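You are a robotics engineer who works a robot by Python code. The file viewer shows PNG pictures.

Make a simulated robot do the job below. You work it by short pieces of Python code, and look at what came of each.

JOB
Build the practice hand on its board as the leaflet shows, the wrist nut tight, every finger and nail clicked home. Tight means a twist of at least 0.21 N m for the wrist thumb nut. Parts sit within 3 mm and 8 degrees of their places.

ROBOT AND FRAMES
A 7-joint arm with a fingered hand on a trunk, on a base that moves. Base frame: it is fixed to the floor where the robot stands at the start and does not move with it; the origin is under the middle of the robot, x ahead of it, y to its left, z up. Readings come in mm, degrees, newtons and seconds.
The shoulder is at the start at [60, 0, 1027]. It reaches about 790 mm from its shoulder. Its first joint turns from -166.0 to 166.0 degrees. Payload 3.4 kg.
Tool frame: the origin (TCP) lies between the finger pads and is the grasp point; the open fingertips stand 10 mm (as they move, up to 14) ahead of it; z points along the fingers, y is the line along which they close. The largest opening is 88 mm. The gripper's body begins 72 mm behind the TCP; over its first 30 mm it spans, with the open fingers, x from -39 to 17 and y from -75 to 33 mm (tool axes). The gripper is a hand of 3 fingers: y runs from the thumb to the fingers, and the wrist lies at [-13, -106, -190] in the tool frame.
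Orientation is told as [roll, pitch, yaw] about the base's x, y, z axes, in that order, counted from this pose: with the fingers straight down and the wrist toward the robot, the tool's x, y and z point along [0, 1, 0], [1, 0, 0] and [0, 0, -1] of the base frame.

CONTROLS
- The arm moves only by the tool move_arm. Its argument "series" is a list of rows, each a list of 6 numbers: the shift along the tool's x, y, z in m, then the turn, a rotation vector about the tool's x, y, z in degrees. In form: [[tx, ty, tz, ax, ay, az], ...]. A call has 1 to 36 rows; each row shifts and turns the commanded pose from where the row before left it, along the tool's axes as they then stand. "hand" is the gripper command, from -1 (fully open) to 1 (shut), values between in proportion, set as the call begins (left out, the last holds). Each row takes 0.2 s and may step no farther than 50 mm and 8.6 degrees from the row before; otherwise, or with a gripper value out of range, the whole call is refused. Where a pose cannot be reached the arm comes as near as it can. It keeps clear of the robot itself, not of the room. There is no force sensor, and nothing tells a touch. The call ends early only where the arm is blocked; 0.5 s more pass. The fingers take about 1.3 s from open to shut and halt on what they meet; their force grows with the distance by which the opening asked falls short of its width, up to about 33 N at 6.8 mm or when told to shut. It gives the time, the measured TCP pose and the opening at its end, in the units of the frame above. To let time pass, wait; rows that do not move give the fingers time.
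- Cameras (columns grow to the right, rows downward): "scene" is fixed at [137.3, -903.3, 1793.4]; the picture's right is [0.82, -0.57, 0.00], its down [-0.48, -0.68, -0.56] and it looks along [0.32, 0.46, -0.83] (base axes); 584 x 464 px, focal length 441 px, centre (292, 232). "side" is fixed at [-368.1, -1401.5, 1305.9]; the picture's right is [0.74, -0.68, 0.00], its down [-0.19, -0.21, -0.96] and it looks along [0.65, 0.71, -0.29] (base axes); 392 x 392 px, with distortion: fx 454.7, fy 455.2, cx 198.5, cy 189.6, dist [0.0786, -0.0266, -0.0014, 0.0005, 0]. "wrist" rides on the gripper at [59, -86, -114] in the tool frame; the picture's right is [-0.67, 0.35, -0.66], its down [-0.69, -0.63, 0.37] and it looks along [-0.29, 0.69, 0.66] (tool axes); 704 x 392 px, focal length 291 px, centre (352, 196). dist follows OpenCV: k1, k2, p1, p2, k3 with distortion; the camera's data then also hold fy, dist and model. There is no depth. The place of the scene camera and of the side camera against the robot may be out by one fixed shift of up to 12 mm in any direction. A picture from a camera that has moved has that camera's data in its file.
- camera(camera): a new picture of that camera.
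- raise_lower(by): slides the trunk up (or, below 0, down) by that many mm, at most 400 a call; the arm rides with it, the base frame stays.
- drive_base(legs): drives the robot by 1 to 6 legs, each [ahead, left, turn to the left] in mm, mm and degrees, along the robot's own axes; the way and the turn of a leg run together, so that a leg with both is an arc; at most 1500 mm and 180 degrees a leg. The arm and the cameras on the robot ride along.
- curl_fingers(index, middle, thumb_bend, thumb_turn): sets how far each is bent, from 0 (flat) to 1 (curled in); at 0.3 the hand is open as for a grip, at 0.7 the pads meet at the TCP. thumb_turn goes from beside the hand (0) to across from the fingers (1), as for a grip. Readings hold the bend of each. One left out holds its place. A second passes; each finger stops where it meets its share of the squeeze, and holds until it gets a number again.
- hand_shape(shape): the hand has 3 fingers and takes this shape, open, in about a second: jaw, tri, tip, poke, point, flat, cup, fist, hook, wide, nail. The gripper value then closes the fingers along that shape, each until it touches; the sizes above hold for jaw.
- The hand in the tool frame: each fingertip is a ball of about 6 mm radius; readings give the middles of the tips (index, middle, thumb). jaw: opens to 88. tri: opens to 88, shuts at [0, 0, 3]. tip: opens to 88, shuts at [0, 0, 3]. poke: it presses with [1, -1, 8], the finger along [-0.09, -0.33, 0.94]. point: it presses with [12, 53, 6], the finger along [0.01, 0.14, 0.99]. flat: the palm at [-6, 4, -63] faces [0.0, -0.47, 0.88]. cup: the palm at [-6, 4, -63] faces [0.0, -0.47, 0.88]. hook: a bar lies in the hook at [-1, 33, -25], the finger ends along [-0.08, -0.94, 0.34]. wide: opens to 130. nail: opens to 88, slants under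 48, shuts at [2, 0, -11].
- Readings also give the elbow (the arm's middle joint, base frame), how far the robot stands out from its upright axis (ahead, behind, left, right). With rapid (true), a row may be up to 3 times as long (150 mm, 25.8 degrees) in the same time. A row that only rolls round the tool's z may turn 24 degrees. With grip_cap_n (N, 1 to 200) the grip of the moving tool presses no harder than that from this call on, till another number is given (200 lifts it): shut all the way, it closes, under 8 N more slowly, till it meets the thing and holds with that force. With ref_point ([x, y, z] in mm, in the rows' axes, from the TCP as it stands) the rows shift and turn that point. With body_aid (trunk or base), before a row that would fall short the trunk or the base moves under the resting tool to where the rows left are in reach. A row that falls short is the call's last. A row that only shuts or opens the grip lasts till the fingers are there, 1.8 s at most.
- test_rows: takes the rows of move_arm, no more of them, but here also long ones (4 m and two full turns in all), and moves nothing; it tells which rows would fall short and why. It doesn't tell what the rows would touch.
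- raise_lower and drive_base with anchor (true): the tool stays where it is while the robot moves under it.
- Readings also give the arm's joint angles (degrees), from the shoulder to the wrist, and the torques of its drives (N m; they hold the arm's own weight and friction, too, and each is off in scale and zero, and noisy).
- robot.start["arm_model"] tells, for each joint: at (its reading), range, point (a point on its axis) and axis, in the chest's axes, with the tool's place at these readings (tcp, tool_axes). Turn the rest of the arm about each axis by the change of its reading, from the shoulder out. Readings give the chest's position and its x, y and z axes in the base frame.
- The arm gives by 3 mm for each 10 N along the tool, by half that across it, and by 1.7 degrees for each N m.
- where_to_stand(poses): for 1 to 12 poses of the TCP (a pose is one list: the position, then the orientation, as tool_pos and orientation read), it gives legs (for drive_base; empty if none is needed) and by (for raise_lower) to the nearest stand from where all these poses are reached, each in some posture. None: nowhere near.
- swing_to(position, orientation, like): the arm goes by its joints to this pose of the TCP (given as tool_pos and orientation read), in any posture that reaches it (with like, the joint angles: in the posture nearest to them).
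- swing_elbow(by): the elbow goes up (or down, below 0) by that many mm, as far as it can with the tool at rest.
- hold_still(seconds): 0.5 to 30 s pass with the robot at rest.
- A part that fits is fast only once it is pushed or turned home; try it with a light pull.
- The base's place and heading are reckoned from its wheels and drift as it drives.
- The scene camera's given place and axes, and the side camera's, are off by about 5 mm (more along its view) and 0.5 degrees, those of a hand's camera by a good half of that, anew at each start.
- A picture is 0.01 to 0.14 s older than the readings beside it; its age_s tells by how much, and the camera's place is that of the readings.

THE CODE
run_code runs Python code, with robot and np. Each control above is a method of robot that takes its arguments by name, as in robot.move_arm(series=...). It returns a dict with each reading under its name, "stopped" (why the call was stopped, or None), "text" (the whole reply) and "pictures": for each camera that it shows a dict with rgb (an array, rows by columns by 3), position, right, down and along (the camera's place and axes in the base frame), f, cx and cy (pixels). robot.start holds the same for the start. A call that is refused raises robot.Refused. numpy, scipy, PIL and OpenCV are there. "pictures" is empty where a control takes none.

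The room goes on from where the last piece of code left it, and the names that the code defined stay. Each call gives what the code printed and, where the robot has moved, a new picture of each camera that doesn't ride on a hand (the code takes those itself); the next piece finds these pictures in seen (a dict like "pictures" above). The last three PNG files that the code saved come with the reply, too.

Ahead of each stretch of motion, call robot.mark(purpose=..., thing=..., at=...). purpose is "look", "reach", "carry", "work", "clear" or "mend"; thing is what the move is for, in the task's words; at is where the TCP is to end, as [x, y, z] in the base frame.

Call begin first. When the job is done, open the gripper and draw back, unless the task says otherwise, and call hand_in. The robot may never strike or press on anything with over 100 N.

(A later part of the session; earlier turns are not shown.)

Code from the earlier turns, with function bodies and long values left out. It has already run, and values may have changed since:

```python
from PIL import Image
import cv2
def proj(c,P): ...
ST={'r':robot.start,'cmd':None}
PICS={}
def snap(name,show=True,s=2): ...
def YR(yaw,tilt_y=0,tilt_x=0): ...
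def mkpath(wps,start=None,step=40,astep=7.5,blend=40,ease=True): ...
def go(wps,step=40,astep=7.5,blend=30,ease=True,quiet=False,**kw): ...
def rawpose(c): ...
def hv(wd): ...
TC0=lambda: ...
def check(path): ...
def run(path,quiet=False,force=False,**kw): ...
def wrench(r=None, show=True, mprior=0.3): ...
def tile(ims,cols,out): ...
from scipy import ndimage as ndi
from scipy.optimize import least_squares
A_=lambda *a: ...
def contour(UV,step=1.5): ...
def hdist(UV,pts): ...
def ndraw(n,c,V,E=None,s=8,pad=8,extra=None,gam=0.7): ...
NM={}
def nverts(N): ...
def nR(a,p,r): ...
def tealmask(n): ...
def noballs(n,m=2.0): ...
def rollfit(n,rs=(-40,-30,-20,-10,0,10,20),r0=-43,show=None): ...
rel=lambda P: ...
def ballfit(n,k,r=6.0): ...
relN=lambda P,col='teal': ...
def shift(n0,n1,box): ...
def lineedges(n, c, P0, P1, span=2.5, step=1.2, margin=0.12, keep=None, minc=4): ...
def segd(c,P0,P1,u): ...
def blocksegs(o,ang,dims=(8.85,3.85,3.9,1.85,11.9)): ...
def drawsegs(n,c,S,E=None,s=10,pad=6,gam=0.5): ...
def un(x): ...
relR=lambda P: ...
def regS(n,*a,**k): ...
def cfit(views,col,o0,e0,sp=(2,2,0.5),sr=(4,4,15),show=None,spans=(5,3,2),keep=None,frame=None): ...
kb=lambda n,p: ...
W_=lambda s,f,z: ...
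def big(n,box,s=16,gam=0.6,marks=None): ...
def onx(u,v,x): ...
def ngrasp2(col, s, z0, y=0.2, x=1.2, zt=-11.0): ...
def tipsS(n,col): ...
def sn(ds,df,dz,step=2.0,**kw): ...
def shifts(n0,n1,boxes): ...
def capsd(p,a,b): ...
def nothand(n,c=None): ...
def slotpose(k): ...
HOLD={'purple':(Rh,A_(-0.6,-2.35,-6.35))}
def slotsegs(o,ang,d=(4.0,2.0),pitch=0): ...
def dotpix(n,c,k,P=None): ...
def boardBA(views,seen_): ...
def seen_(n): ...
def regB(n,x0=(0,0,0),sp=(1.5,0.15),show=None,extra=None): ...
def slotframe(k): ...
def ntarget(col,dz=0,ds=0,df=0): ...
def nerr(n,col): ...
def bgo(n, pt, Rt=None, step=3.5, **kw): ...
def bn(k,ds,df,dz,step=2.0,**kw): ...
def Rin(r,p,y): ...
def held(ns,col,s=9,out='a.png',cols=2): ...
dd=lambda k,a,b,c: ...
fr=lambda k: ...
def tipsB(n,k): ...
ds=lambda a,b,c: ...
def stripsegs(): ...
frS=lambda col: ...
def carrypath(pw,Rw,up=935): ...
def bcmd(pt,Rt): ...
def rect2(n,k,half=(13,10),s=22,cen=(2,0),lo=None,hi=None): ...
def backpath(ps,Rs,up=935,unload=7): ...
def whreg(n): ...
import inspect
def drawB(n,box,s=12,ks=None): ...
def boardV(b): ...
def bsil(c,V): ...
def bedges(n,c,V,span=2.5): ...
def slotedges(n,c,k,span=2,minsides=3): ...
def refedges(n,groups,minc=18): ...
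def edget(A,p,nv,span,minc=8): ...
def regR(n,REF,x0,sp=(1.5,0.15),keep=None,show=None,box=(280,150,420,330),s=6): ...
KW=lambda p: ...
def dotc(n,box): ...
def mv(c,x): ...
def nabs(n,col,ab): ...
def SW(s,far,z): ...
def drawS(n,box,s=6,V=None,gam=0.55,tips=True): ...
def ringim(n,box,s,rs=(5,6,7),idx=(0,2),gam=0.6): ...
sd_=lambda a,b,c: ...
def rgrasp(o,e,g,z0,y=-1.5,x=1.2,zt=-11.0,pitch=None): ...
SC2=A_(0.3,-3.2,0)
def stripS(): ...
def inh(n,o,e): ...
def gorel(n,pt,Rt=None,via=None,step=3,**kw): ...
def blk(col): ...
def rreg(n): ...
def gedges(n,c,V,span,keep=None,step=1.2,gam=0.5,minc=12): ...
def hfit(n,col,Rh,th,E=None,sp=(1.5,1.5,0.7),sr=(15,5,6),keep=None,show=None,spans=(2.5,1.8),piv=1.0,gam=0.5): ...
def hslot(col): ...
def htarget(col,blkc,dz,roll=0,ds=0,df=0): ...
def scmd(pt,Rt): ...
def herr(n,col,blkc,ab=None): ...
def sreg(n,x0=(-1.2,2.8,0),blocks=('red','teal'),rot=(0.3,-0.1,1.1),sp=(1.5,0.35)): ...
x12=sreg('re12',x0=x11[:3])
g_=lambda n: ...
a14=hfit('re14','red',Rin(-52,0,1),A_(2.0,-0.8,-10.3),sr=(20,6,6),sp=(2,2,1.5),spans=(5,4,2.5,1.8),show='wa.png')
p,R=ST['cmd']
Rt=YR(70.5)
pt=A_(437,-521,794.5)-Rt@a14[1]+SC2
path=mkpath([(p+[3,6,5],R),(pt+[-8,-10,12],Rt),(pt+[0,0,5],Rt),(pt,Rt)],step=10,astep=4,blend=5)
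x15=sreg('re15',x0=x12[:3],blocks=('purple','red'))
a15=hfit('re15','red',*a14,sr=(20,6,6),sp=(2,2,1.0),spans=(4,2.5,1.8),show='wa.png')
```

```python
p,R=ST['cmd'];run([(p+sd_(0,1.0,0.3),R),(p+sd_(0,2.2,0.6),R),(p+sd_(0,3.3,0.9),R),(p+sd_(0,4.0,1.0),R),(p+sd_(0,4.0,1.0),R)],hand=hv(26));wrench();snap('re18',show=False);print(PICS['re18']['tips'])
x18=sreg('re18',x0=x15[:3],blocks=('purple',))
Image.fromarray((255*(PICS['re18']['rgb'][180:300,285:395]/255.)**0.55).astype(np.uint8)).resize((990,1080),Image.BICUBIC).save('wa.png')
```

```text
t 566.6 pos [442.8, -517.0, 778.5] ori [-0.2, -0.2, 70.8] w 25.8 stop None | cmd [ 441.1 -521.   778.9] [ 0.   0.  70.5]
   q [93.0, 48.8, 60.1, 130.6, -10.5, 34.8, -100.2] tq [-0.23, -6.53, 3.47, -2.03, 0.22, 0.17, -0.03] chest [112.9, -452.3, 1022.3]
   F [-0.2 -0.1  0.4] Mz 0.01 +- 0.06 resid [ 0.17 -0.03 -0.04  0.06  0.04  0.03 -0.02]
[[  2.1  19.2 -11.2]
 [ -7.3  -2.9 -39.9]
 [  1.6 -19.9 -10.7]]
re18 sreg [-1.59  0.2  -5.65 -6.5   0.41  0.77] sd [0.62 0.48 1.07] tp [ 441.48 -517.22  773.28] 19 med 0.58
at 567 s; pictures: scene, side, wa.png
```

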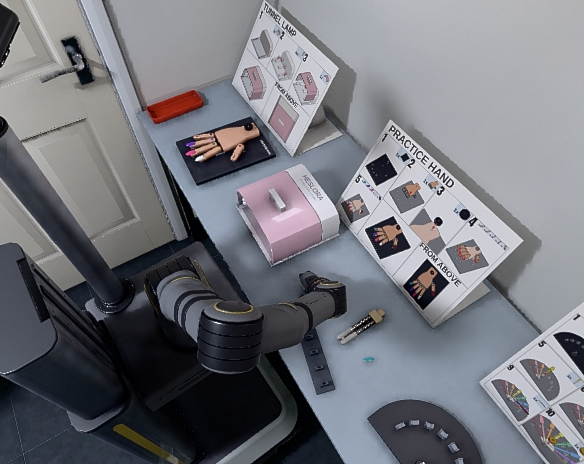

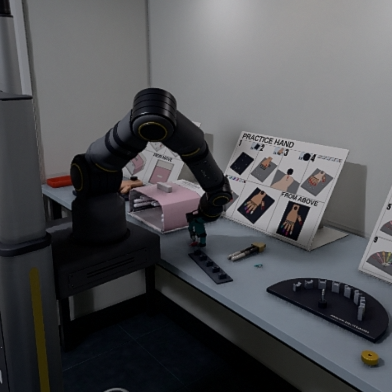

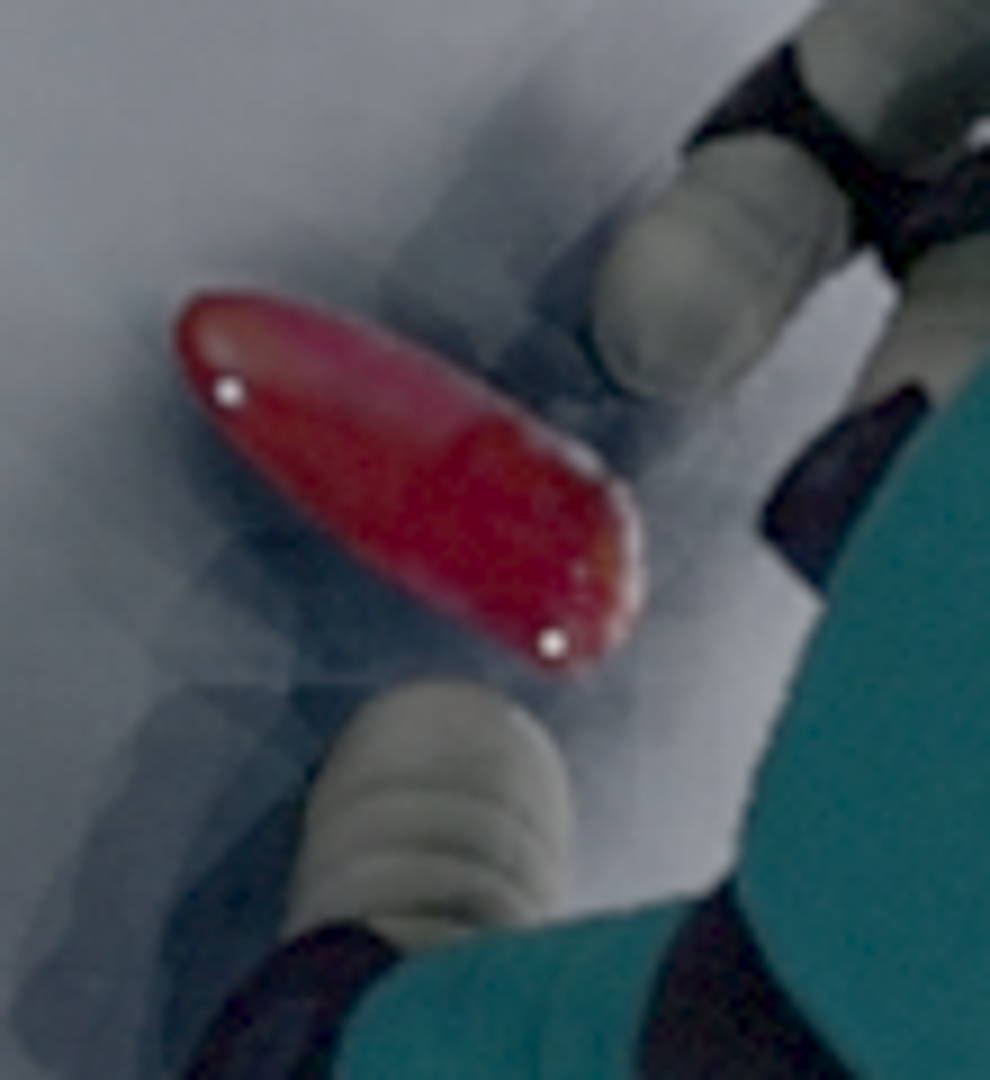

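```python
for r0 in (0,22):
    a18=hfit('re18','red',Rin(r0,11,5),A_(1.5,2.5,-7.0),sr=(15,4,8),sp=(3,4,0.4),spans=(7,5,4,2.5,1.8),show='wa.png' if r0 else None)
Image.fromarray((255*(PICS['re18']['rgb']/255.)**0.55).astype(np.uint8)).resize((1408,784),Image.BICUBIC).save('wb.png')
```

```text
re18 N 123 rms 0.52 origin [ 3.93  1.33 -6.34] rpy [20.51 -1.02 17.43] sd [0.16 0.28 0.39 0.48 0.66 0.89]
re18 N 122 rms 0.47 origin [ 4.21  0.9  -6.85] rpy [20.7  -1.84 18.04] sd [0.21 0.57 0.37 0.53 0.55 1.1 ]
at 567 s; pictures: wa.png, wb.png
```

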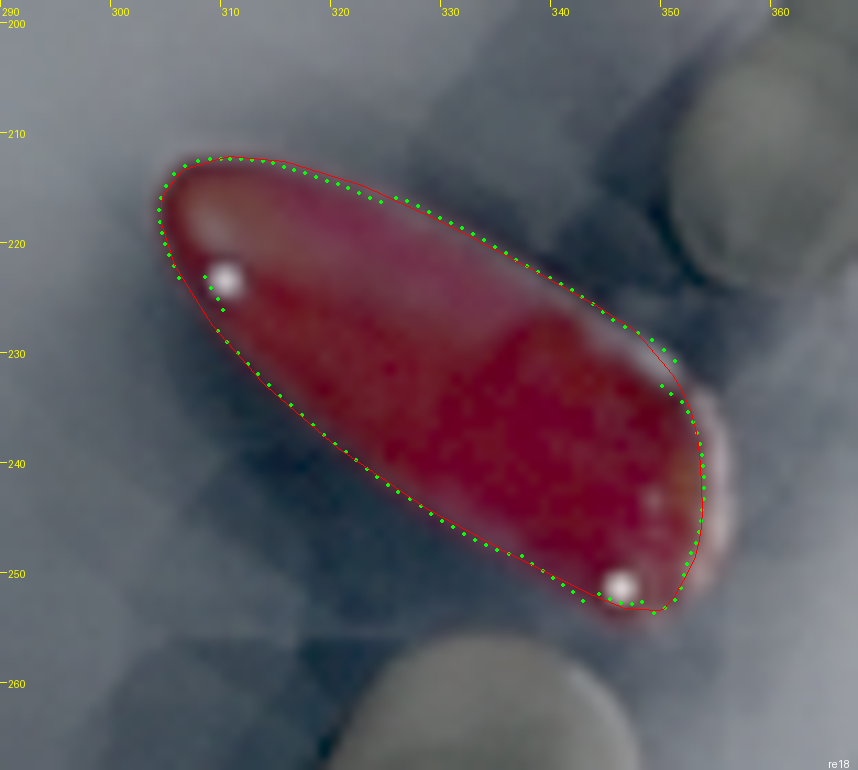

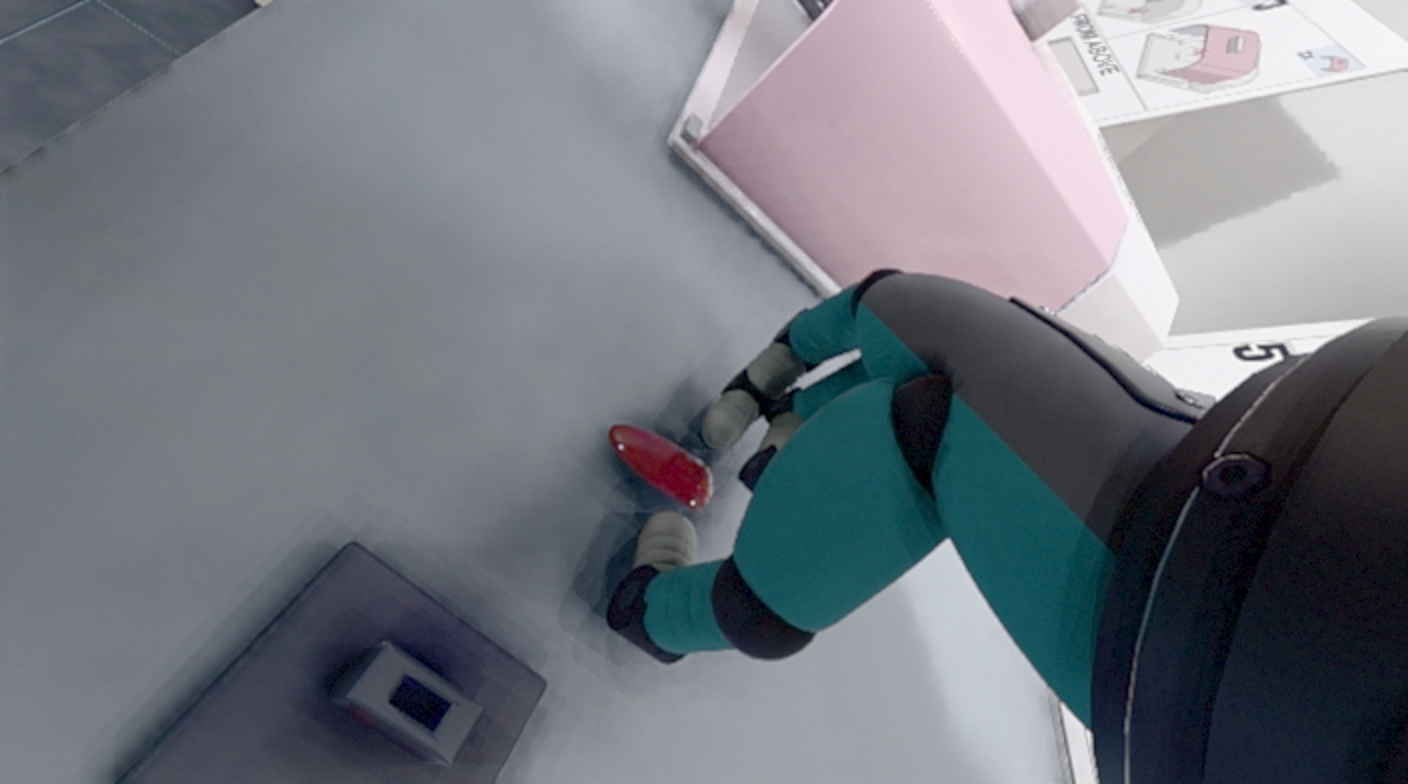

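```python
def gedges(n,c,V,span,keep=None,step=1.2,gam=0.5,minc=14,rel=0.3):
    A=255*(np.asarray(PICS[n]['rgb']).astype(float)/255)**gam;A=cv2.GaussianBlur(A,(0,0),0.5);ct,nr=contour(proj(c,V),step);ts=np.arange(-span-1.5,span+1.51,0.25);out=[]
    for p,d in zip(ct,nr):
        if keep is not None and not keep(p): continue
        tv=A_(-d[1],d[0]);v=0
        for w in (-1,0,1):
            q=p+w*tv+ts[:,None]*d;v=v+np.stack([ndi.map_coordinates(A[...,k],[q[:,1]-.5,q[:,0]-.5],order=1,mode='nearest') for k in range(3)],-1)/3
        g=np.linalg.norm(v[7:]-v[:-7],axis=1);tt=(ts[7:]+ts[:-7])/2;pk=[i for i in range(1,len(g)-1) if g[i]>=g[i-1] and g[i]>g[i+1] and g[i]>max(minc,rel*g.max())]
        if not pk: continue
        i=pk[-1];w=np.clip(g-0.75*g[i],0,None)*(np.abs(np.arange(len(g))-i)<4);out.append(p+(w@tt/w.sum())*d)
    return np.array(out).reshape(-1,2)
TAB=np.array([[a,b,c_] for a in(-3.3,3.3) for b in(-1.25,1.25) for c_ in(-4,0)])
def coll(col):
    V=nverts(NM[col][0]).reshape(-1,3).copy();V[:,2]=np.maximum(V[:,2],-0.2);return V
def restpose(col,sg):
    V=coll(col);P=np.r_[V,TAB];cm=A_(V[:,0].max()*0.25,0,1.2)
    from scipy.optimize import minimize
    def h(x): R=nR(0,x[0],x[1]);return (R@cm)[2]-(P@R.T)[:,2].min()
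    s=minimize(h,[8,25*sg],method='Nelder-Mead');R=nR(0,*s.x);return s.x,-(P@R.T)[:,2].min(),s.fun,h([11.5,0]),max(min(h([p_,r_]) for p_ in np.arange(5,22,0.25)) for r_ in np.arange(0,20,1)*sg)
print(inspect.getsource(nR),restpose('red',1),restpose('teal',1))
def rest_fit(n,col,o0,e0,zt,sp=(3,3),sr=(10,6,15),spans=(4,2.5,1.8),show=None,E=None,keep=None,szt=0.3,sc=0.3):
    # pose in the tool frame of a nail that lies on the table (plane z=zt of the tool frame, normal from the readings)
    c=dict(TC0());c['rgb']=PICS[n]['rgb'];V0=nverts(NM[col][0]);Vc=coll(col);kh=noballs(n,1.0);kp=lambda p:kh(p) and (keep is None or keep(p));up=PICS[n]['tR'].T@[0,0,1];F=np.diag([1,-1,-1.]);x=np.zeros(7)
    def un(x): return np.array(o0)+x[:3],F@nR(*(np.array(e0)+x[3:6]))
    for span in ([None] if E is not None else [])+list(spans):
        o,R=un(x)
        if span: E=gedges(n,c,V0@R.T+o,span,keep=kp)
        def res(x):
            o,R=un(x);P0=A_(0,0,zt+x[6]);return np.r_[hdist(proj(c,V0@R.T+o),np.array(E,float))/0.7,x[:2]/np.array(sp),x[3:6]/np.array(sr),x[6]/szt,((TAB@R.T+o-P0)@up).min()/sc,((Vc@R.T+o-P0)@up).min()/sc]
        s=least_squares(res,x,loss='soft_l1',f_scale=1.5);x=s.x
    o,R=un(x);e=np.array(e0)+x[3:6];sd=np.sqrt(np.diag(np.linalg.inv(s.jac.T@s.jac)))
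    with np.printoptions(precision=2,suppress=True): print(n,'N',len(E),'rms %.2f'%np.sqrt(np.mean(hdist(proj(c,V0@R.T+o),np.array(E,float))**2)),'origin',o,'ypr',e,'table %.2f'%(zt+x[6]),'gaps',s.fun[-2:]*sc,'sd',sd)
    if show: ndraw(n,c,V0@R.T+o,np.array(E),11,pad=16,gam=0.55).save(show)
    return o,e,zt+x[6]
q18=rest_fit('re18','red',(3,2,-7),(12,7,22),-2.6,show='wa.png',szt=0.7)
```

```text
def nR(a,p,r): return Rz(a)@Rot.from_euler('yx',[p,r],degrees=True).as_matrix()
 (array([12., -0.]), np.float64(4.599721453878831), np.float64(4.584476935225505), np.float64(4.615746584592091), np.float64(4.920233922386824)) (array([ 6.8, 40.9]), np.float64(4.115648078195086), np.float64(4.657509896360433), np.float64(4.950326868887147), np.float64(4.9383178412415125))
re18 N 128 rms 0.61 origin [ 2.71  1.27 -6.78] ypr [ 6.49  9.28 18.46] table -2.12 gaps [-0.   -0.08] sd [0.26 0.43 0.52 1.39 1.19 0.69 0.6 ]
at 567 s; pictures: wa.png
```

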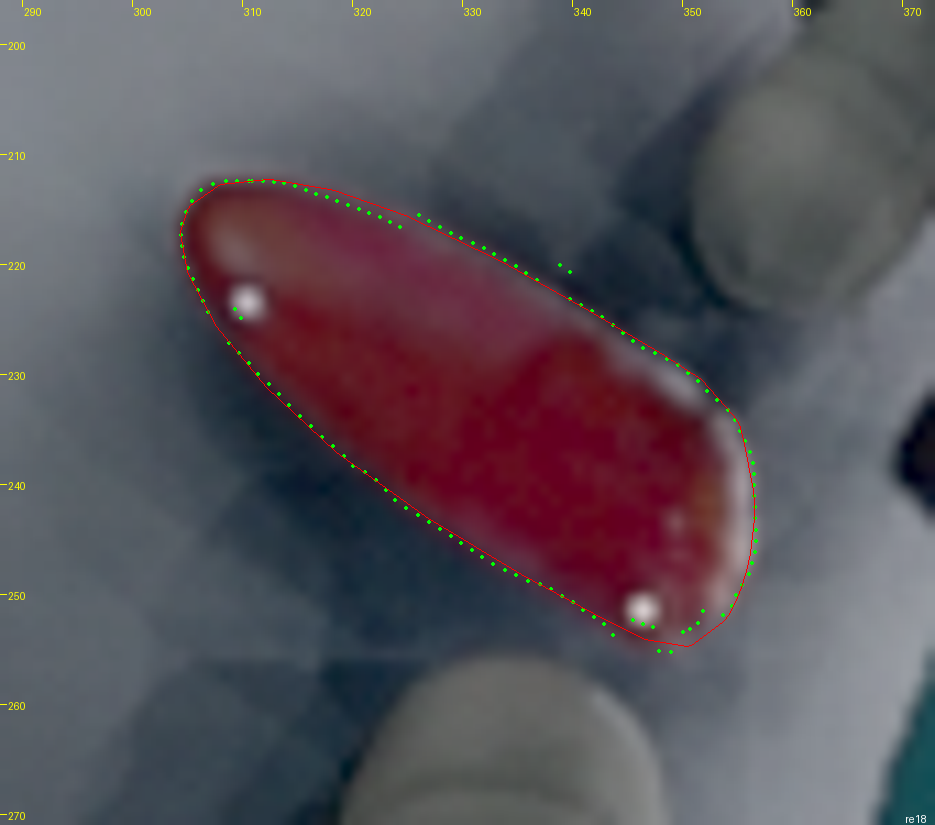

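```python
def dense(col):
    V=nverts(NM[col][0]);t=np.linspace(0,len(V)-1,61);i=np.minimum(t.astype(int),len(V)-2);w=(t-i)[:,None,None];V=V[i]*(1-w)+V[i+1]*w;V=np.concatenate([V,(V+np.roll(V,1,1))/2],1).reshape(-1,3);V[:,2]=np.maximum(V[:,2],-0.2);return V
def rolled(col,phi):
    # table frame (x along tab-tip line, y to the thumb side, z up); pivot edge of the tab fixed
    V=dense(col);sg=1 if phi>=0 else -1;best=None
    for p_ in np.arange(0,25,0.1):
        R=nR(0,p_,phi);pv=A_(3.3,-1.25*sg,-4);o=A_(0,-1.25*sg,0)-R@pv;o[0]=0
        if (V@R.T+o)[:,2].min()<0: break
        best=(o,R,p_)
    return best
def ballz(col,phi,x,y,r=6.9):
    o,R,p_=rolled(col,phi);P=dense(col)@R.T+o;d2=r*r-(P[:,0]-x)**2-(P[:,1]-y)**2;m=d2>0
    return (P[m,2]+np.sqrt(d2[m])).max() if m.any() else np.nan
for phi in (18.5,14,10,5,0,-5,-10):
    o,R,p_=rolled('red',phi);print(phi,o.round(2),round(p_,1),[round(float(ballz('red',phi,2,y)),1) for y in (7,9,10,11,12,13,14)])
print(rolled('red',18.5)[0],q18)
```

```text
18.5 [ 0.  -1.5  4.6] 8.9 [15.4, 14.5, 13.8, 13.1, 12.0, 10.4, nan]
14 [ 0.  -1.1  4.7] 10.5 [15.2, 14.4, 13.8, 13.0, 12.1, 10.8, 8.7]
10 [ 0.  -0.8  4.7] 11.3 [15.0, 14.2, 13.6, 13.0, 12.0, 10.9, 9.1]
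5 [ 0.  -0.4  4.7] 11.9 [14.8, 13.9, 13.4, 12.7, 11.9, 10.8, 9.5]
0 [0.  0.  4.6] 11.9 [14.4, 13.6, 13.1, 12.4, 11.6, 10.7, 9.4]
-5 [0.  0.4 4.7] 11.9 [14.4, 13.5, 13.0, 12.3, 11.6, 10.6, 9.5]
-10 [0.  0.8 4.7] 11.3 [14.3, 13.4, 12.9, 12.2, 11.5, 10.5, 9.4]
[ 0.  -1.5  4.6] (array([ 2.7,  1.3, -6.8]), array([ 6.5,  9.3, 18.5]), np.float64(-2.1213545593927248))
at 567 s; pictures: none, as the robot has not moved
```

```python
for phi in (18.5,10,0,-10): print(phi,[round(float(ballz('red',phi,4,y)),1) for y in (-2,0,2,3,4,6)])
def td(dx,dy,up):  # tool x, tool y (horizontal), world up
    R=ST['cmd'][1];a=R[:,1]*[1,1,0];a/=np.linalg.norm(a);b=A_(-a[1],a[0],0);return b*dx+a*dy+A_(0,0,up)
print(td(1,0,0),ST['cmd'][1][:,0])
p,R=ST['cmd'];P18=p.copy();h0=11.2-2.4
robot.mark(purpose='mend',thing='stand the red nail upright',at=[float(v) for v in (p+td(4.9,19.3,15.5-h0)).round(0)])
go([(p+td(0,0,11),R),(p+td(4.9,19.3,11.5),R),(p+td(4.9,19.3,17.6-h0),R)],step=5,blend=2.5);wrench();snap('re19',show=False);print(PICS['re19']['tips'])
q19=rest_fit('re19','red',q18[0]+[-4.9,-19.3,17.6-h0],q18[1],-2.4+17.6-h0,show='wa.png',szt=0.5,sr=(2,2,4),spans=(5,3,2))
```

```text
18.5 [15.5, 15.8, 15.9, 15.9, 15.8, 15.5]
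10 [15.3, 15.5, 15.5, 15.4, 15.3, 14.9]
0 [15.1, 15.2, 15.1, 15.0, 14.8, 14.3]
-10 [15.5, 15.5, 15.3, 15.1, 14.9, 14.3]
[-0.9  0.3  0. ] [-0.9  0.3  0. ]
t 568.5 pos [445.5, -499.8, 787.5] ori [-0.2, -0.1, 70.8] w 26.3 stop None | cmd [ 442.9 -501.1  787.7] [ 0.   0.  70.5]
   q [92.5, 46.8, 62.8, 133.1, -8.9, 33.1, -98.0] tq [-0.71, -5.69, 3.15, -2.24, 0.14, 0.07, -0.02] chest [113.0, -452.2, 1022.3]
   F [ 0.5  0.5 -1.8] Mz 0.01 +- 0.06 resid [-0.31  0.42 -0.27 -0.04 -0.03 -0.05 -0.01]
[[  2.1  19.2 -11.2]
 [ -7.3  -2.9 -39.9]
 [  1.5 -19.7 -11.6]]
re19 N 73 rms 0.97 origin [ -1.7  -16.91   1.49] ypr [ 8.02 10.22 16.92] table 6.31 gaps [ 0.1  -0.07] sd [0.21 0.36 0.58 1.27 1.3  1.09 0.5 ]
at 569 s; pictures: scene, side, wa.png
```

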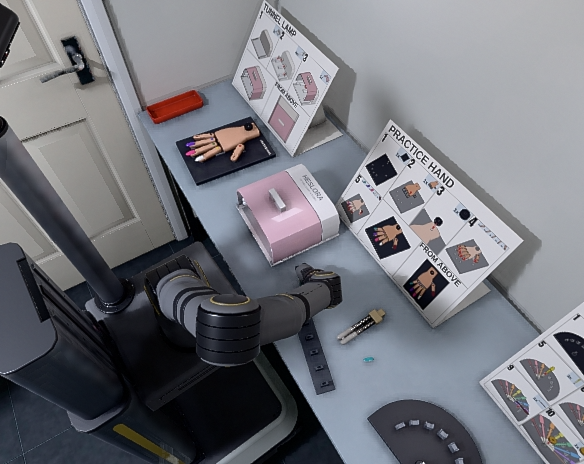

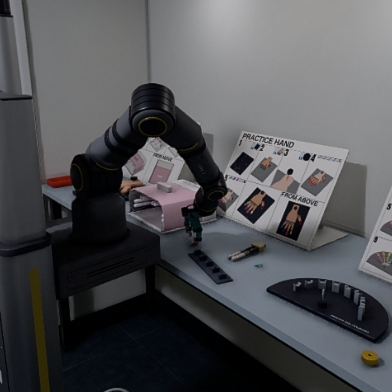

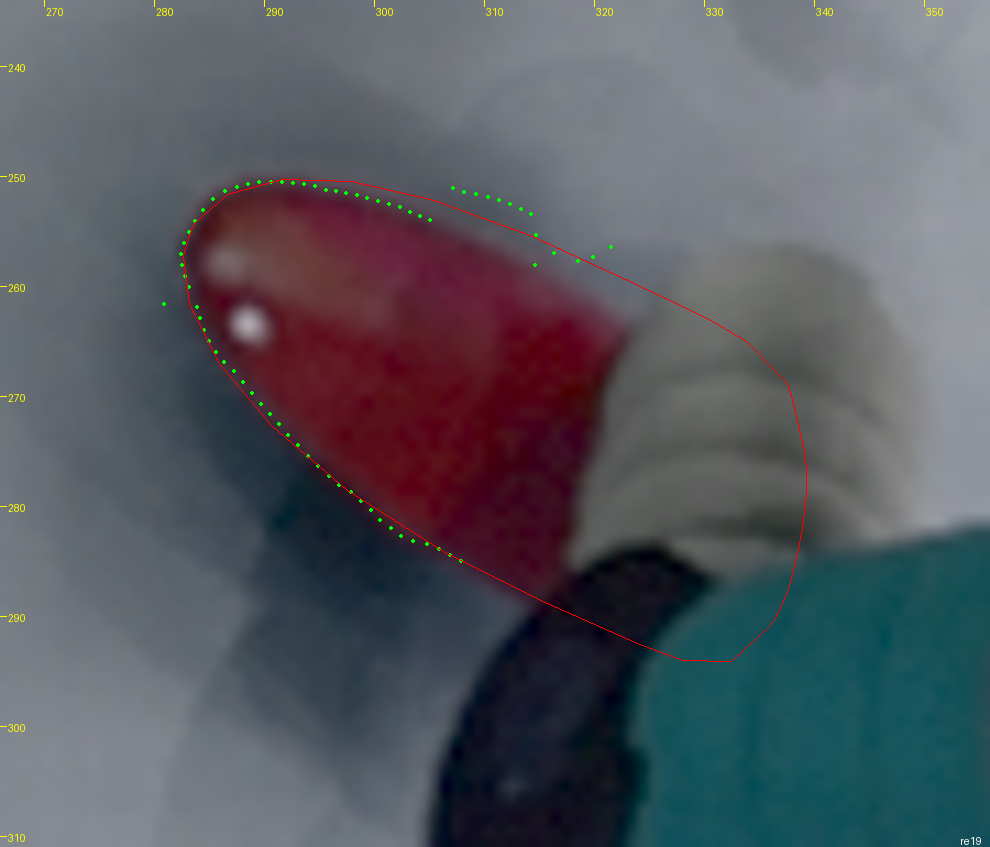

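```python
p,R=ST['cmd'];go([(p+td(0,0,-2.6),R)],step=1.4,blend=0.7);wrench();snap('re20',show=False);shifts('re19','re20',{'thumb':(322,254,352,284),'tip':(280,246,305,275)})
p,R=ST['cmd'];go([(p+td(-0.3,-2.7,-0.2),R)],step=1.2,blend=0.6);wrench();snap('re21',show=False);shifts('re20','re21',{'thumb':(322,254,352,284),'tip':(282,244,307,273)})
g_=lambda n:Image.fromarray((255*(PICS[n]['rgb'][230:305,275:355]/255.)**0.55).astype(np.uint8)).resize((480,450),Image.BICUBIC)
tile([g_('re19'),g_('re20'),g_('re21')],3,'wb.png')
```

```text
t 569.4 pos [445.2, -498.4, 785.5] ori [-0.2, -0.2, 70.8] w 26.3 stop None | cmd [ 442.9 -501.1  785.1] [ 0.   0.  70.5]
   q [91.8, 47.3, 62.1, 132.9, -9.2, 32.7, -97.9] tq [0.12, -6.4, 3.65, -1.81, 0.2, 0.06, -0.06] chest [113.0, -452.2, 1022.3]
   F [-0.1 -0.1  0.6] Mz 0.01 +- 0.06 resid [ 0.52 -0.23  0.21  0.34  0.03 -0.06 -0.05]
re19 re20 {'thumb': (array([ 0.1, -0.2]), 0.987), 'tip': (array([ 1.6, -1.4]), 0.94)}
t 570.5 pos [444.4, -502.5, 786.2] ori [-0.2, -0.2, 70.8] w 26.3 stop None | cmd [ 442.3 -503.8  784.9] [ 0.   0.  70.5]
   q [92.3, 47.3, 62.0, 132.8, -9.3, 33.0, -98.3] tq [-0.07, -5.82, 3.33, -2.31, 0.2, 0.21, -0.04] chest [112.9, -452.3, 1022.3]
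   F [-0.4 -0.5  0.9] Mz 0.03 +- 0.06 resid [ 0.33  0.38 -0.1  -0.16  0.03  0.09 -0.03]
re20 re21 {'thumb': (array([ 0.4, -0.2]), 0.98), 'tip': (array([ 3.6, -3.3]), 0.979)}
at 570 s; pictures: scene, side, wb.png
```

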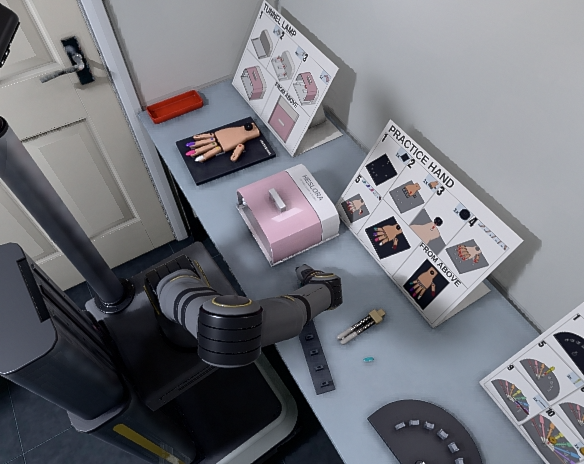

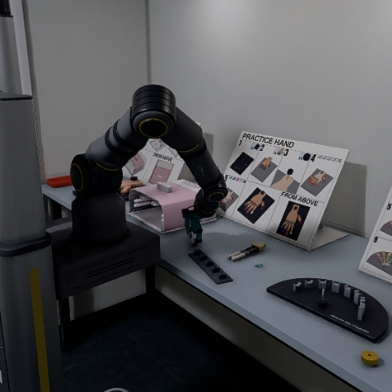

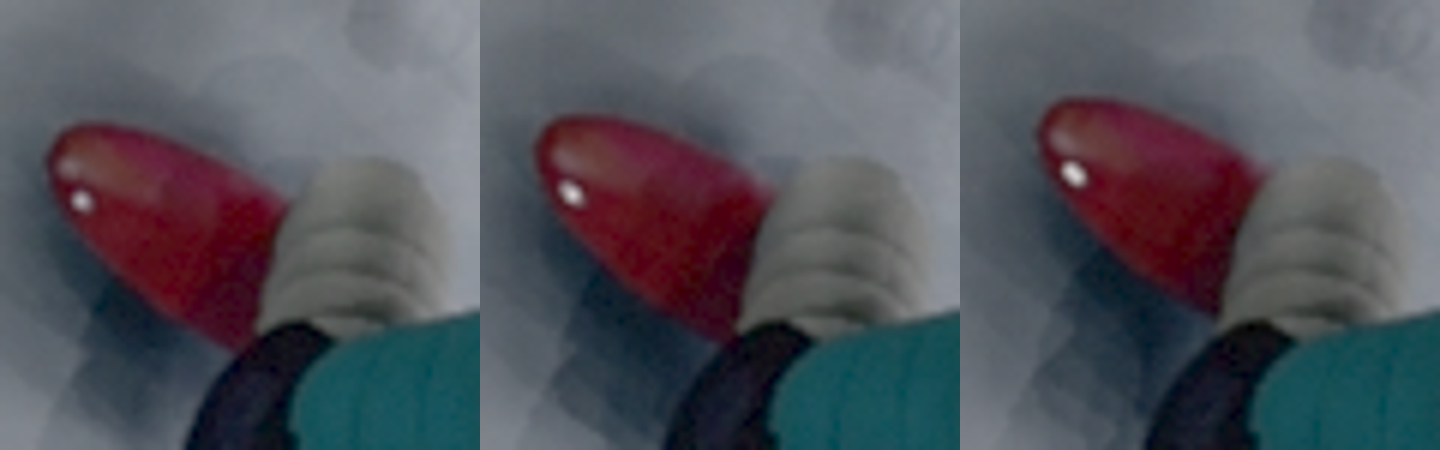

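```python
def redges(n,c,V,span,keep=None,step=1.2,col='red'):
    # colour edge: half-way point of the nail's chroma along the normal
    A=np.asarray(PICS[n]['rgb']).astype(float);A=255*(A/255)**0.5;S={'red':A[...,0]-A[...,1:].mean(-1),'teal':A[...,1:].mean(-1)-A[...,0]}[col];ct,nr=contour(proj(c,V),step);ts=np.arange(-span-2,span+2.01,0.25);out=[]
    for p,d in zip(ct,nr):
        if keep is not None and not keep(p): continue
        q=p+ts[:,None]*d;v=ndi.map_coordinates(S,[q[:,1]-.5,q[:,0]-.5],order=1,mode='nearest');lo=v[-4:].mean();k=np.nonzero(v>lo+12)[0]
        if not len(k) or k[-1]>len(v)-4 or k[-1]<6: continue
        hi=v[max(0,k[-1]-9):k[-1]].max();th=lo+0.4*(hi-lo);j=np.nonzero(v>th)[0][-1]
        if j<len(v)-1: out.append(p+(ts[j]+0.25*(v[j]-th)/(v[j]-v[j+1]))*d)
    return np.array(out).reshape(-1,2)
_gedges=gedges
def rest_fit2(n,col,*a,**k):
    global gedges
    gedges=lambda n,c,V,span,keep=None:redges(n,c,V,span,keep,col=col)
    try: return rest_fit(n,col,*a,**k)
    finally: gedges=_gedges
q18b=rest_fit2('re18','red',q18[0],q18[1],-2.4,szt=0.3,sr=(5,4,6),keep=lambda p:p[0]<345,show='wa.png')
o_=q18b[0]+[-4.9,-19.3,8.8]
for n,d_,zt in (('re19',(0,0,0),6.4),('re20',(0,0,-2.0),4.4),('re21',(0.3,2.7,-2.0),4.4)):
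    q=rest_fit2(n,'red',o_+d_,q18b[1],zt,szt=1.0,sr=(1,1,6),sp=(0.7,0.7),show='wb.png' if n=='re21' else None);print('   raw z',rawpose(PICS[n])[0].round(1))
print([rawpose(PICS[n])[0].round(1) for n in ('re16','re17','re18')])
c0=TC0();P=A_(20,-20,5);print([(proj(c0,P+d_)-proj(c0,P)).round(2) for d_ in np.eye(3)])
```

```text
re18 N 90 rms 0.25 origin [ 2.72  0.87 -7.15] ypr [ 5.59 10.11 15.54] table -2.43 gaps [0.02 0.01] sd [0.17 0.33 0.44 1.67 1.56 0.65 0.3 ]
re19 N 73 rms 0.22 origin [ -1.73 -18.21   1.86] ypr [ 4.29  8.91 19.39] table 6.55 gaps [ 0.03 -0.04] sd [0.26 0.44 0.79 0.97 0.97 0.8  0.76]
   raw z [ 444.8 -499.6  788.1]
re20 N 72 rms 0.21 origin [ -1.31 -18.18  -0.05] ypr [ 4.34  9.1  18.58] table 4.66 gaps [ 0.01 -0.03] sd [0.27 0.45 0.81 0.94 0.92 0.83 0.78]
   raw z [ 445.5 -498.3  785.1]
re21 N 69 rms 0.26 origin [ -1.94 -15.87  -0.15] ypr [ 4.37  8.94 18.76] table 4.54 gaps [ 0.   -0.01] sd [0.26 0.44 0.76 0.97 0.95 0.82 0.74]
   raw z [ 444.3 -502.1  785.6]
[array([ 441.2, -523.2,  779. ]), array([ 441.5, -522.4,  776.6]), array([ 443.4, -517.9,  778.9])]
[array([-1.6, -1.3]), array([ 1.1, -1.6]), array([-1.1,  0.5])]
at 570 s; pictures: wa.png, wb.png
```

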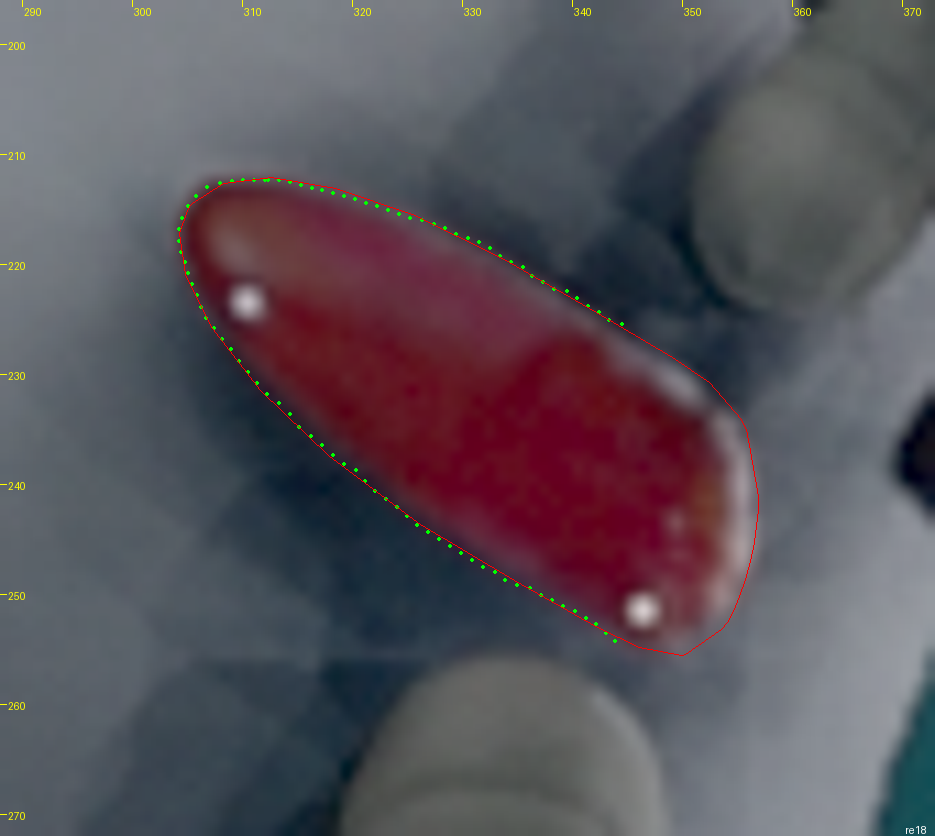

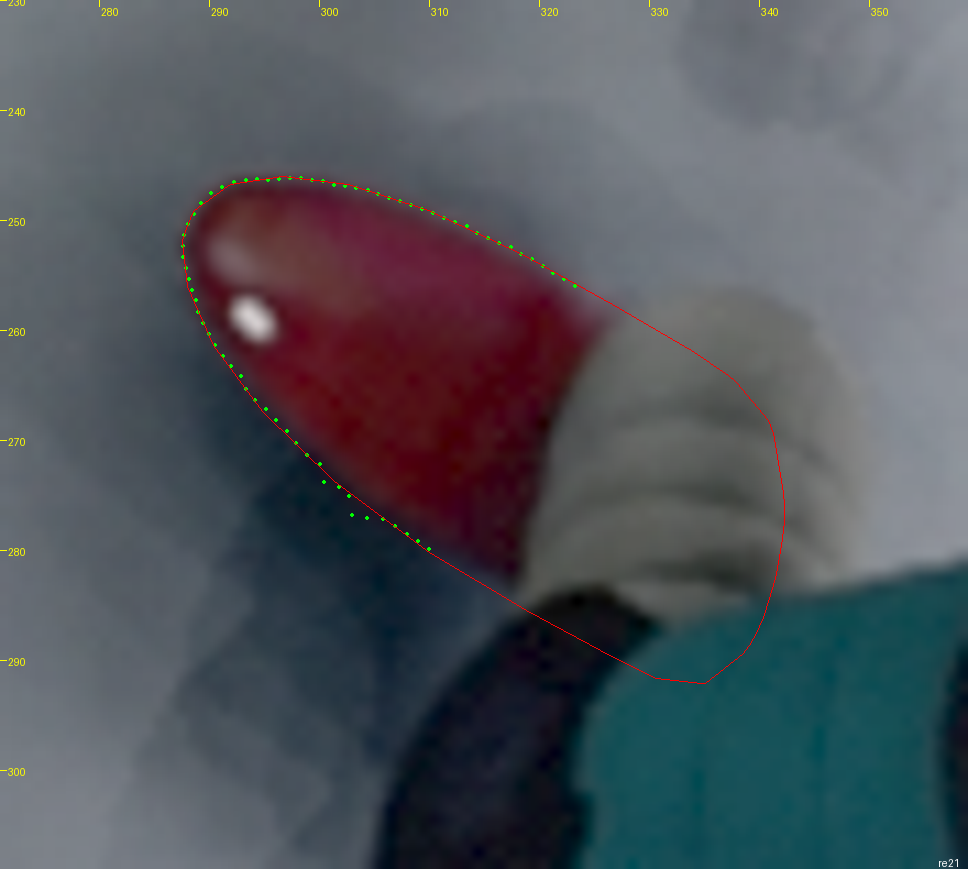

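```python
p,R=ST['cmd'];go([(p+td(0.5,2.4,0),R),(p+td(0.5,2.4,-2.0),R)],step=1.5,blend=0.7);wrench();snap('re22',show=False);shifts('re20','re22',{'thumb':(324,256,350,284),'tip':(282,244,307,273)})
q=rest_fit2('re22','red',A_(-1.9,-18.2,-2.1),(4.5,9.2,18.5),2.6,szt=1.0,sr=(2,1,10),sp=(0.7,0.7),show='wb.png');print(rawpose(PICS['re22'])[0].round(1),PICS['re22']['tips'])
```

```text
t 571.5 pos [444.7, -499.8, 783.8] ori [-0.2, -0.1, 70.8] w 26.3 stop None | cmd [ 442.7 -501.3  782.9] [ 0.   0.  70.5]
   q [92.0, 47.4, 61.8, 133.1, -9.4, 32.4, -98.2] tq [-0.51, -6.08, 3.29, -1.89, 0.19, 0.13, 0.0] chest [112.9, -452.3, 1022.4]
   F [ 0.   0.5 -0.9] Mz -0.01 +- 0.06 resid [-0.11  0.1  -0.13  0.23  0.03  0.01  0.01]
re20 re22 {'thumb': (array([ 0. , -0.2]), 0.992), 'tip': (array([ 4.6, -0.4]), 0.972)}
re22 N 67 rms 0.14 origin [ -2.43 -18.1   -2.53] ypr [ 3.71  9.12 16.85] table 2.11 gaps [-0.03  0.07] sd [0.27 0.46 0.8  1.   0.83 0.89 0.78]
[ 444.6 -499.9  783.7] [[  2.1  19.2 -11.2]
 [ -7.3  -2.9 -39.9]
 [  1.5 -19.7 -11.6]]
at 571 s; pictures: scene, side, wb.png
```

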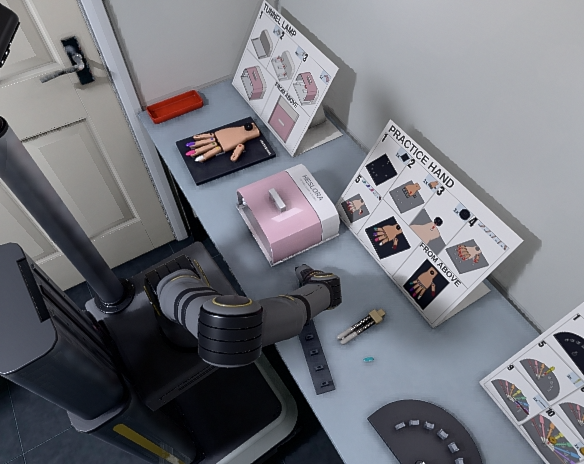

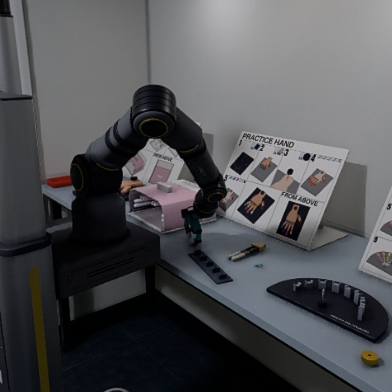

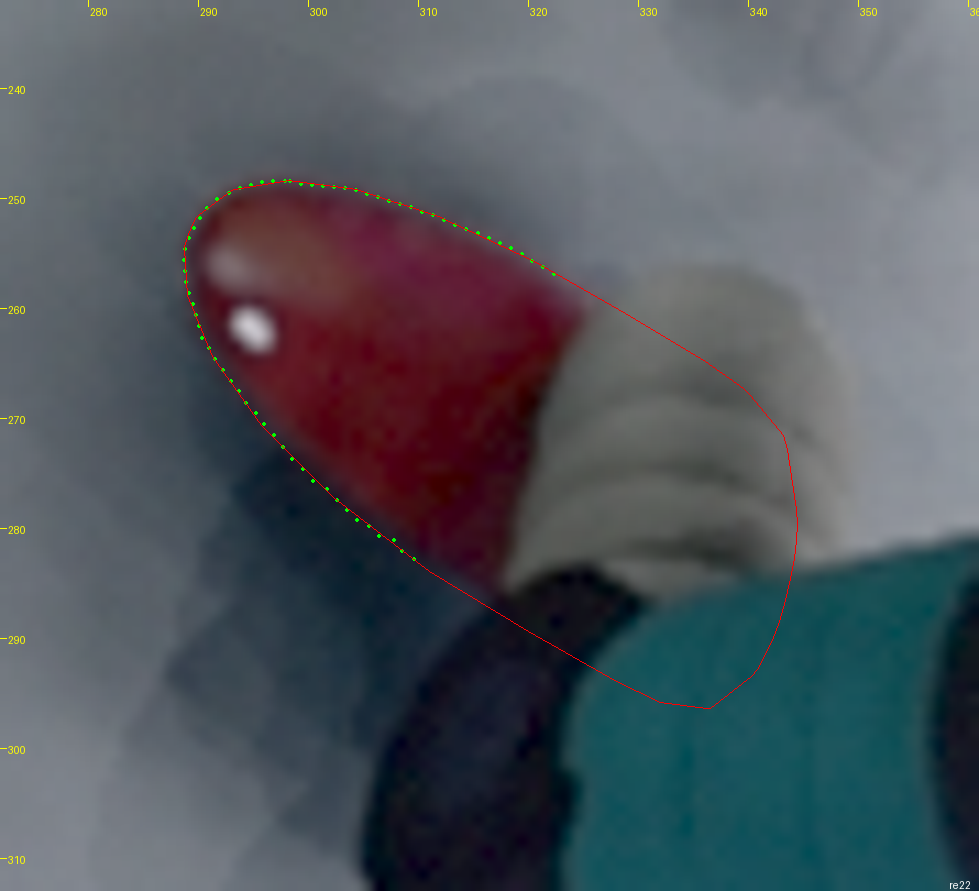

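```python
p,R=ST['cmd'];go([(p+td(0,0,-0.8),R),(p+td(-0.2,-2.4,-0.9),R)],step=1.0,blend=0.5);wrench();snap('re23',show=False);shifts('re22','re23',{'thumb':(324,256,350,284),'tip':(282,244,307,273)})
q=rest_fit2('re23','red',A_(-2.3,-16.5,-3.2),(4.0,10,8),1.4,szt=0.7,sr=(3,2,15),sp=(1,1.5),show='wb.png');print(rawpose(PICS['re23'])[0].round(1),PICS['re23']['tips'])
```

```text
t 572.7 pos [444.0, -501.8, 783.6] ori [-0.2, -0.1, 70.8] w 25.4 stop None | cmd [ 442.  -503.7  782. ] [ 0.   0.  70.5]
   q [92.0, 47.4, 61.7, 133.0, -9.5, 32.5, -98.2] tq [0.09, -5.62, 2.53, -1.69, 0.0, 0.26, -0.05] chest [112.8, -452.2, 1022.4]
   F [-1.2 -0.4 -2.4] Mz 0.02 +- 0.06 resid [ 0.49  0.59 -0.88  0.43 -0.16  0.14 -0.04]
re22 re23 {'thumb': (array([ 1. , -1.3]), 0.969), 'tip': (array([ 1.2, -3.8]), 0.751)}
re23 N 70 rms 0.19 origin [ -2.65 -17.39  -3.06] ypr [-0.13  9.8  12.47] table 1.49 gaps [-0.15  0.13] sd [0.25 0.47 0.73 1.31 1.2  0.93 0.67]
[ 443.8 -501.3  784.1] [[  2.1  19.2 -11.2]
 [ -7.3  -2.9 -39.9]
 [  0.9 -20.1 -12. ]]
at 573 s; pictures: scene, side, wb.png
```

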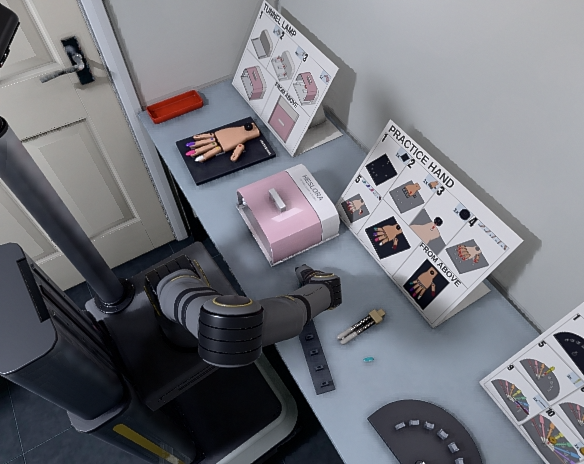

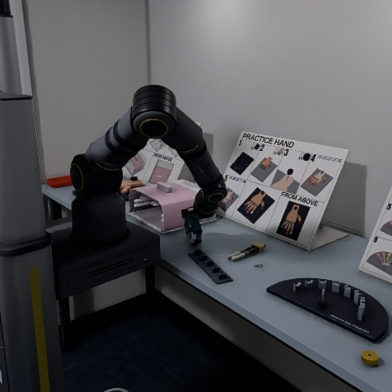

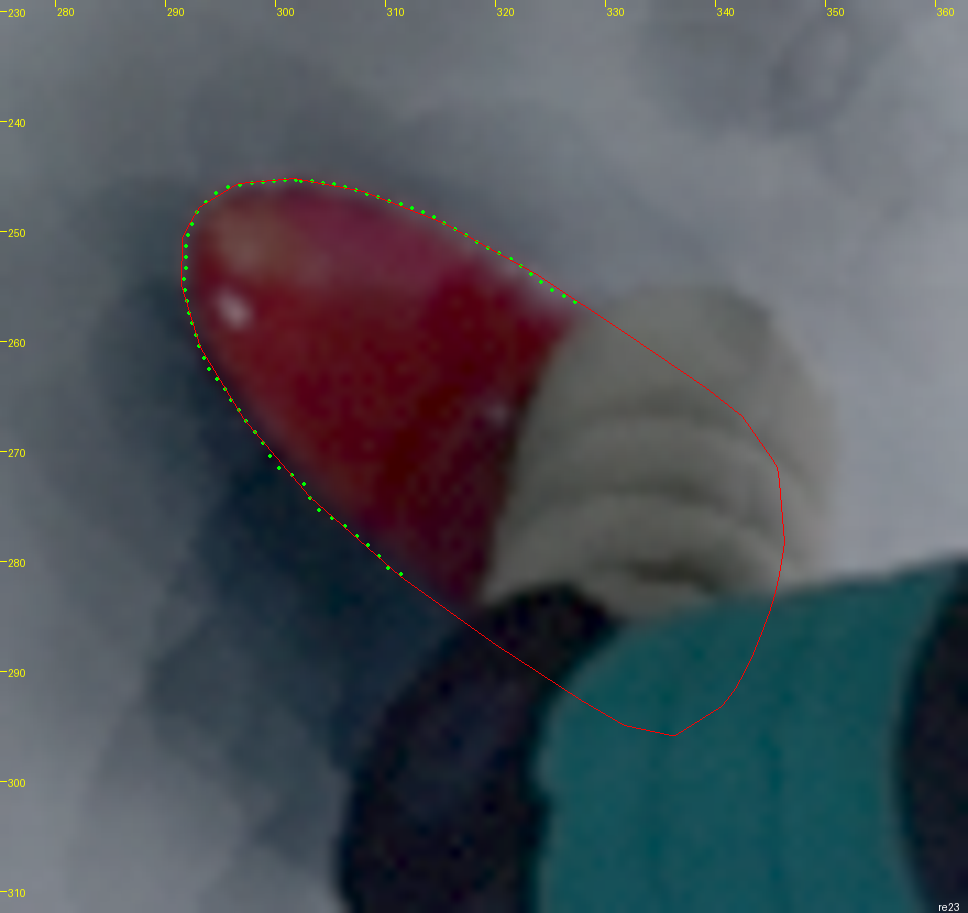

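```python
p,R=ST['cmd'];go([(p+td(0,-1.2,0.3),R)],step=0.8,blend=0.4);wrench();snap('re24',show=False);shifts('re22','re24',{'thumb':(324,256,350,284)})
q=rest_fit2('re24','red',A_(-2.6,-17,-3.0),(0,11,4),1.6,szt=0.5,sr=(3,2,15),sp=(1,1.5),show='wb.png');print(rawpose(PICS['re24'])[0].round(1),PICS['re24']['tips'])
```

```text
t 573.7 pos [443.4, -503.8, 783.4] ori [-0.3, -0.1, 71.0] w 25.4 stop None | cmd [ 441.6 -504.8  782.3] [ 0.   0.  70.5]
   q [92.5, 47.3, 61.8, 133.0, -9.5, 32.9, -98.4] tq [-0.46, -5.93, 2.31, -1.5, -0.01, 0.17, -0.01] chest [112.8, -452.2, 1022.4]
   F [-0.6  0.5 -4.4] Mz -0.02 +- 0.06 resid [-0.06  0.26 -1.09  0.62 -0.17  0.05 -0.  ]
re22 re24 {'thumb': (array([ 0.5, -1.1]), 0.954)}
re24 N 73 rms 0.18 origin [ -2.65 -17.31  -3.07] ypr [-0.02 11.53 -5.12] table 1.60 gaps [-0.04  0.04] sd [0.18 0.38 0.56 1.04 1.12 1.2  0.48]
[ 443.4 -502.6  784.1] [[  2.1  19.2 -11.2]
 [ -7.3  -2.9 -39.9]
 [  1.1 -19.2 -10.8]]
at 574 s; pictures: scene, side, wb.png
```

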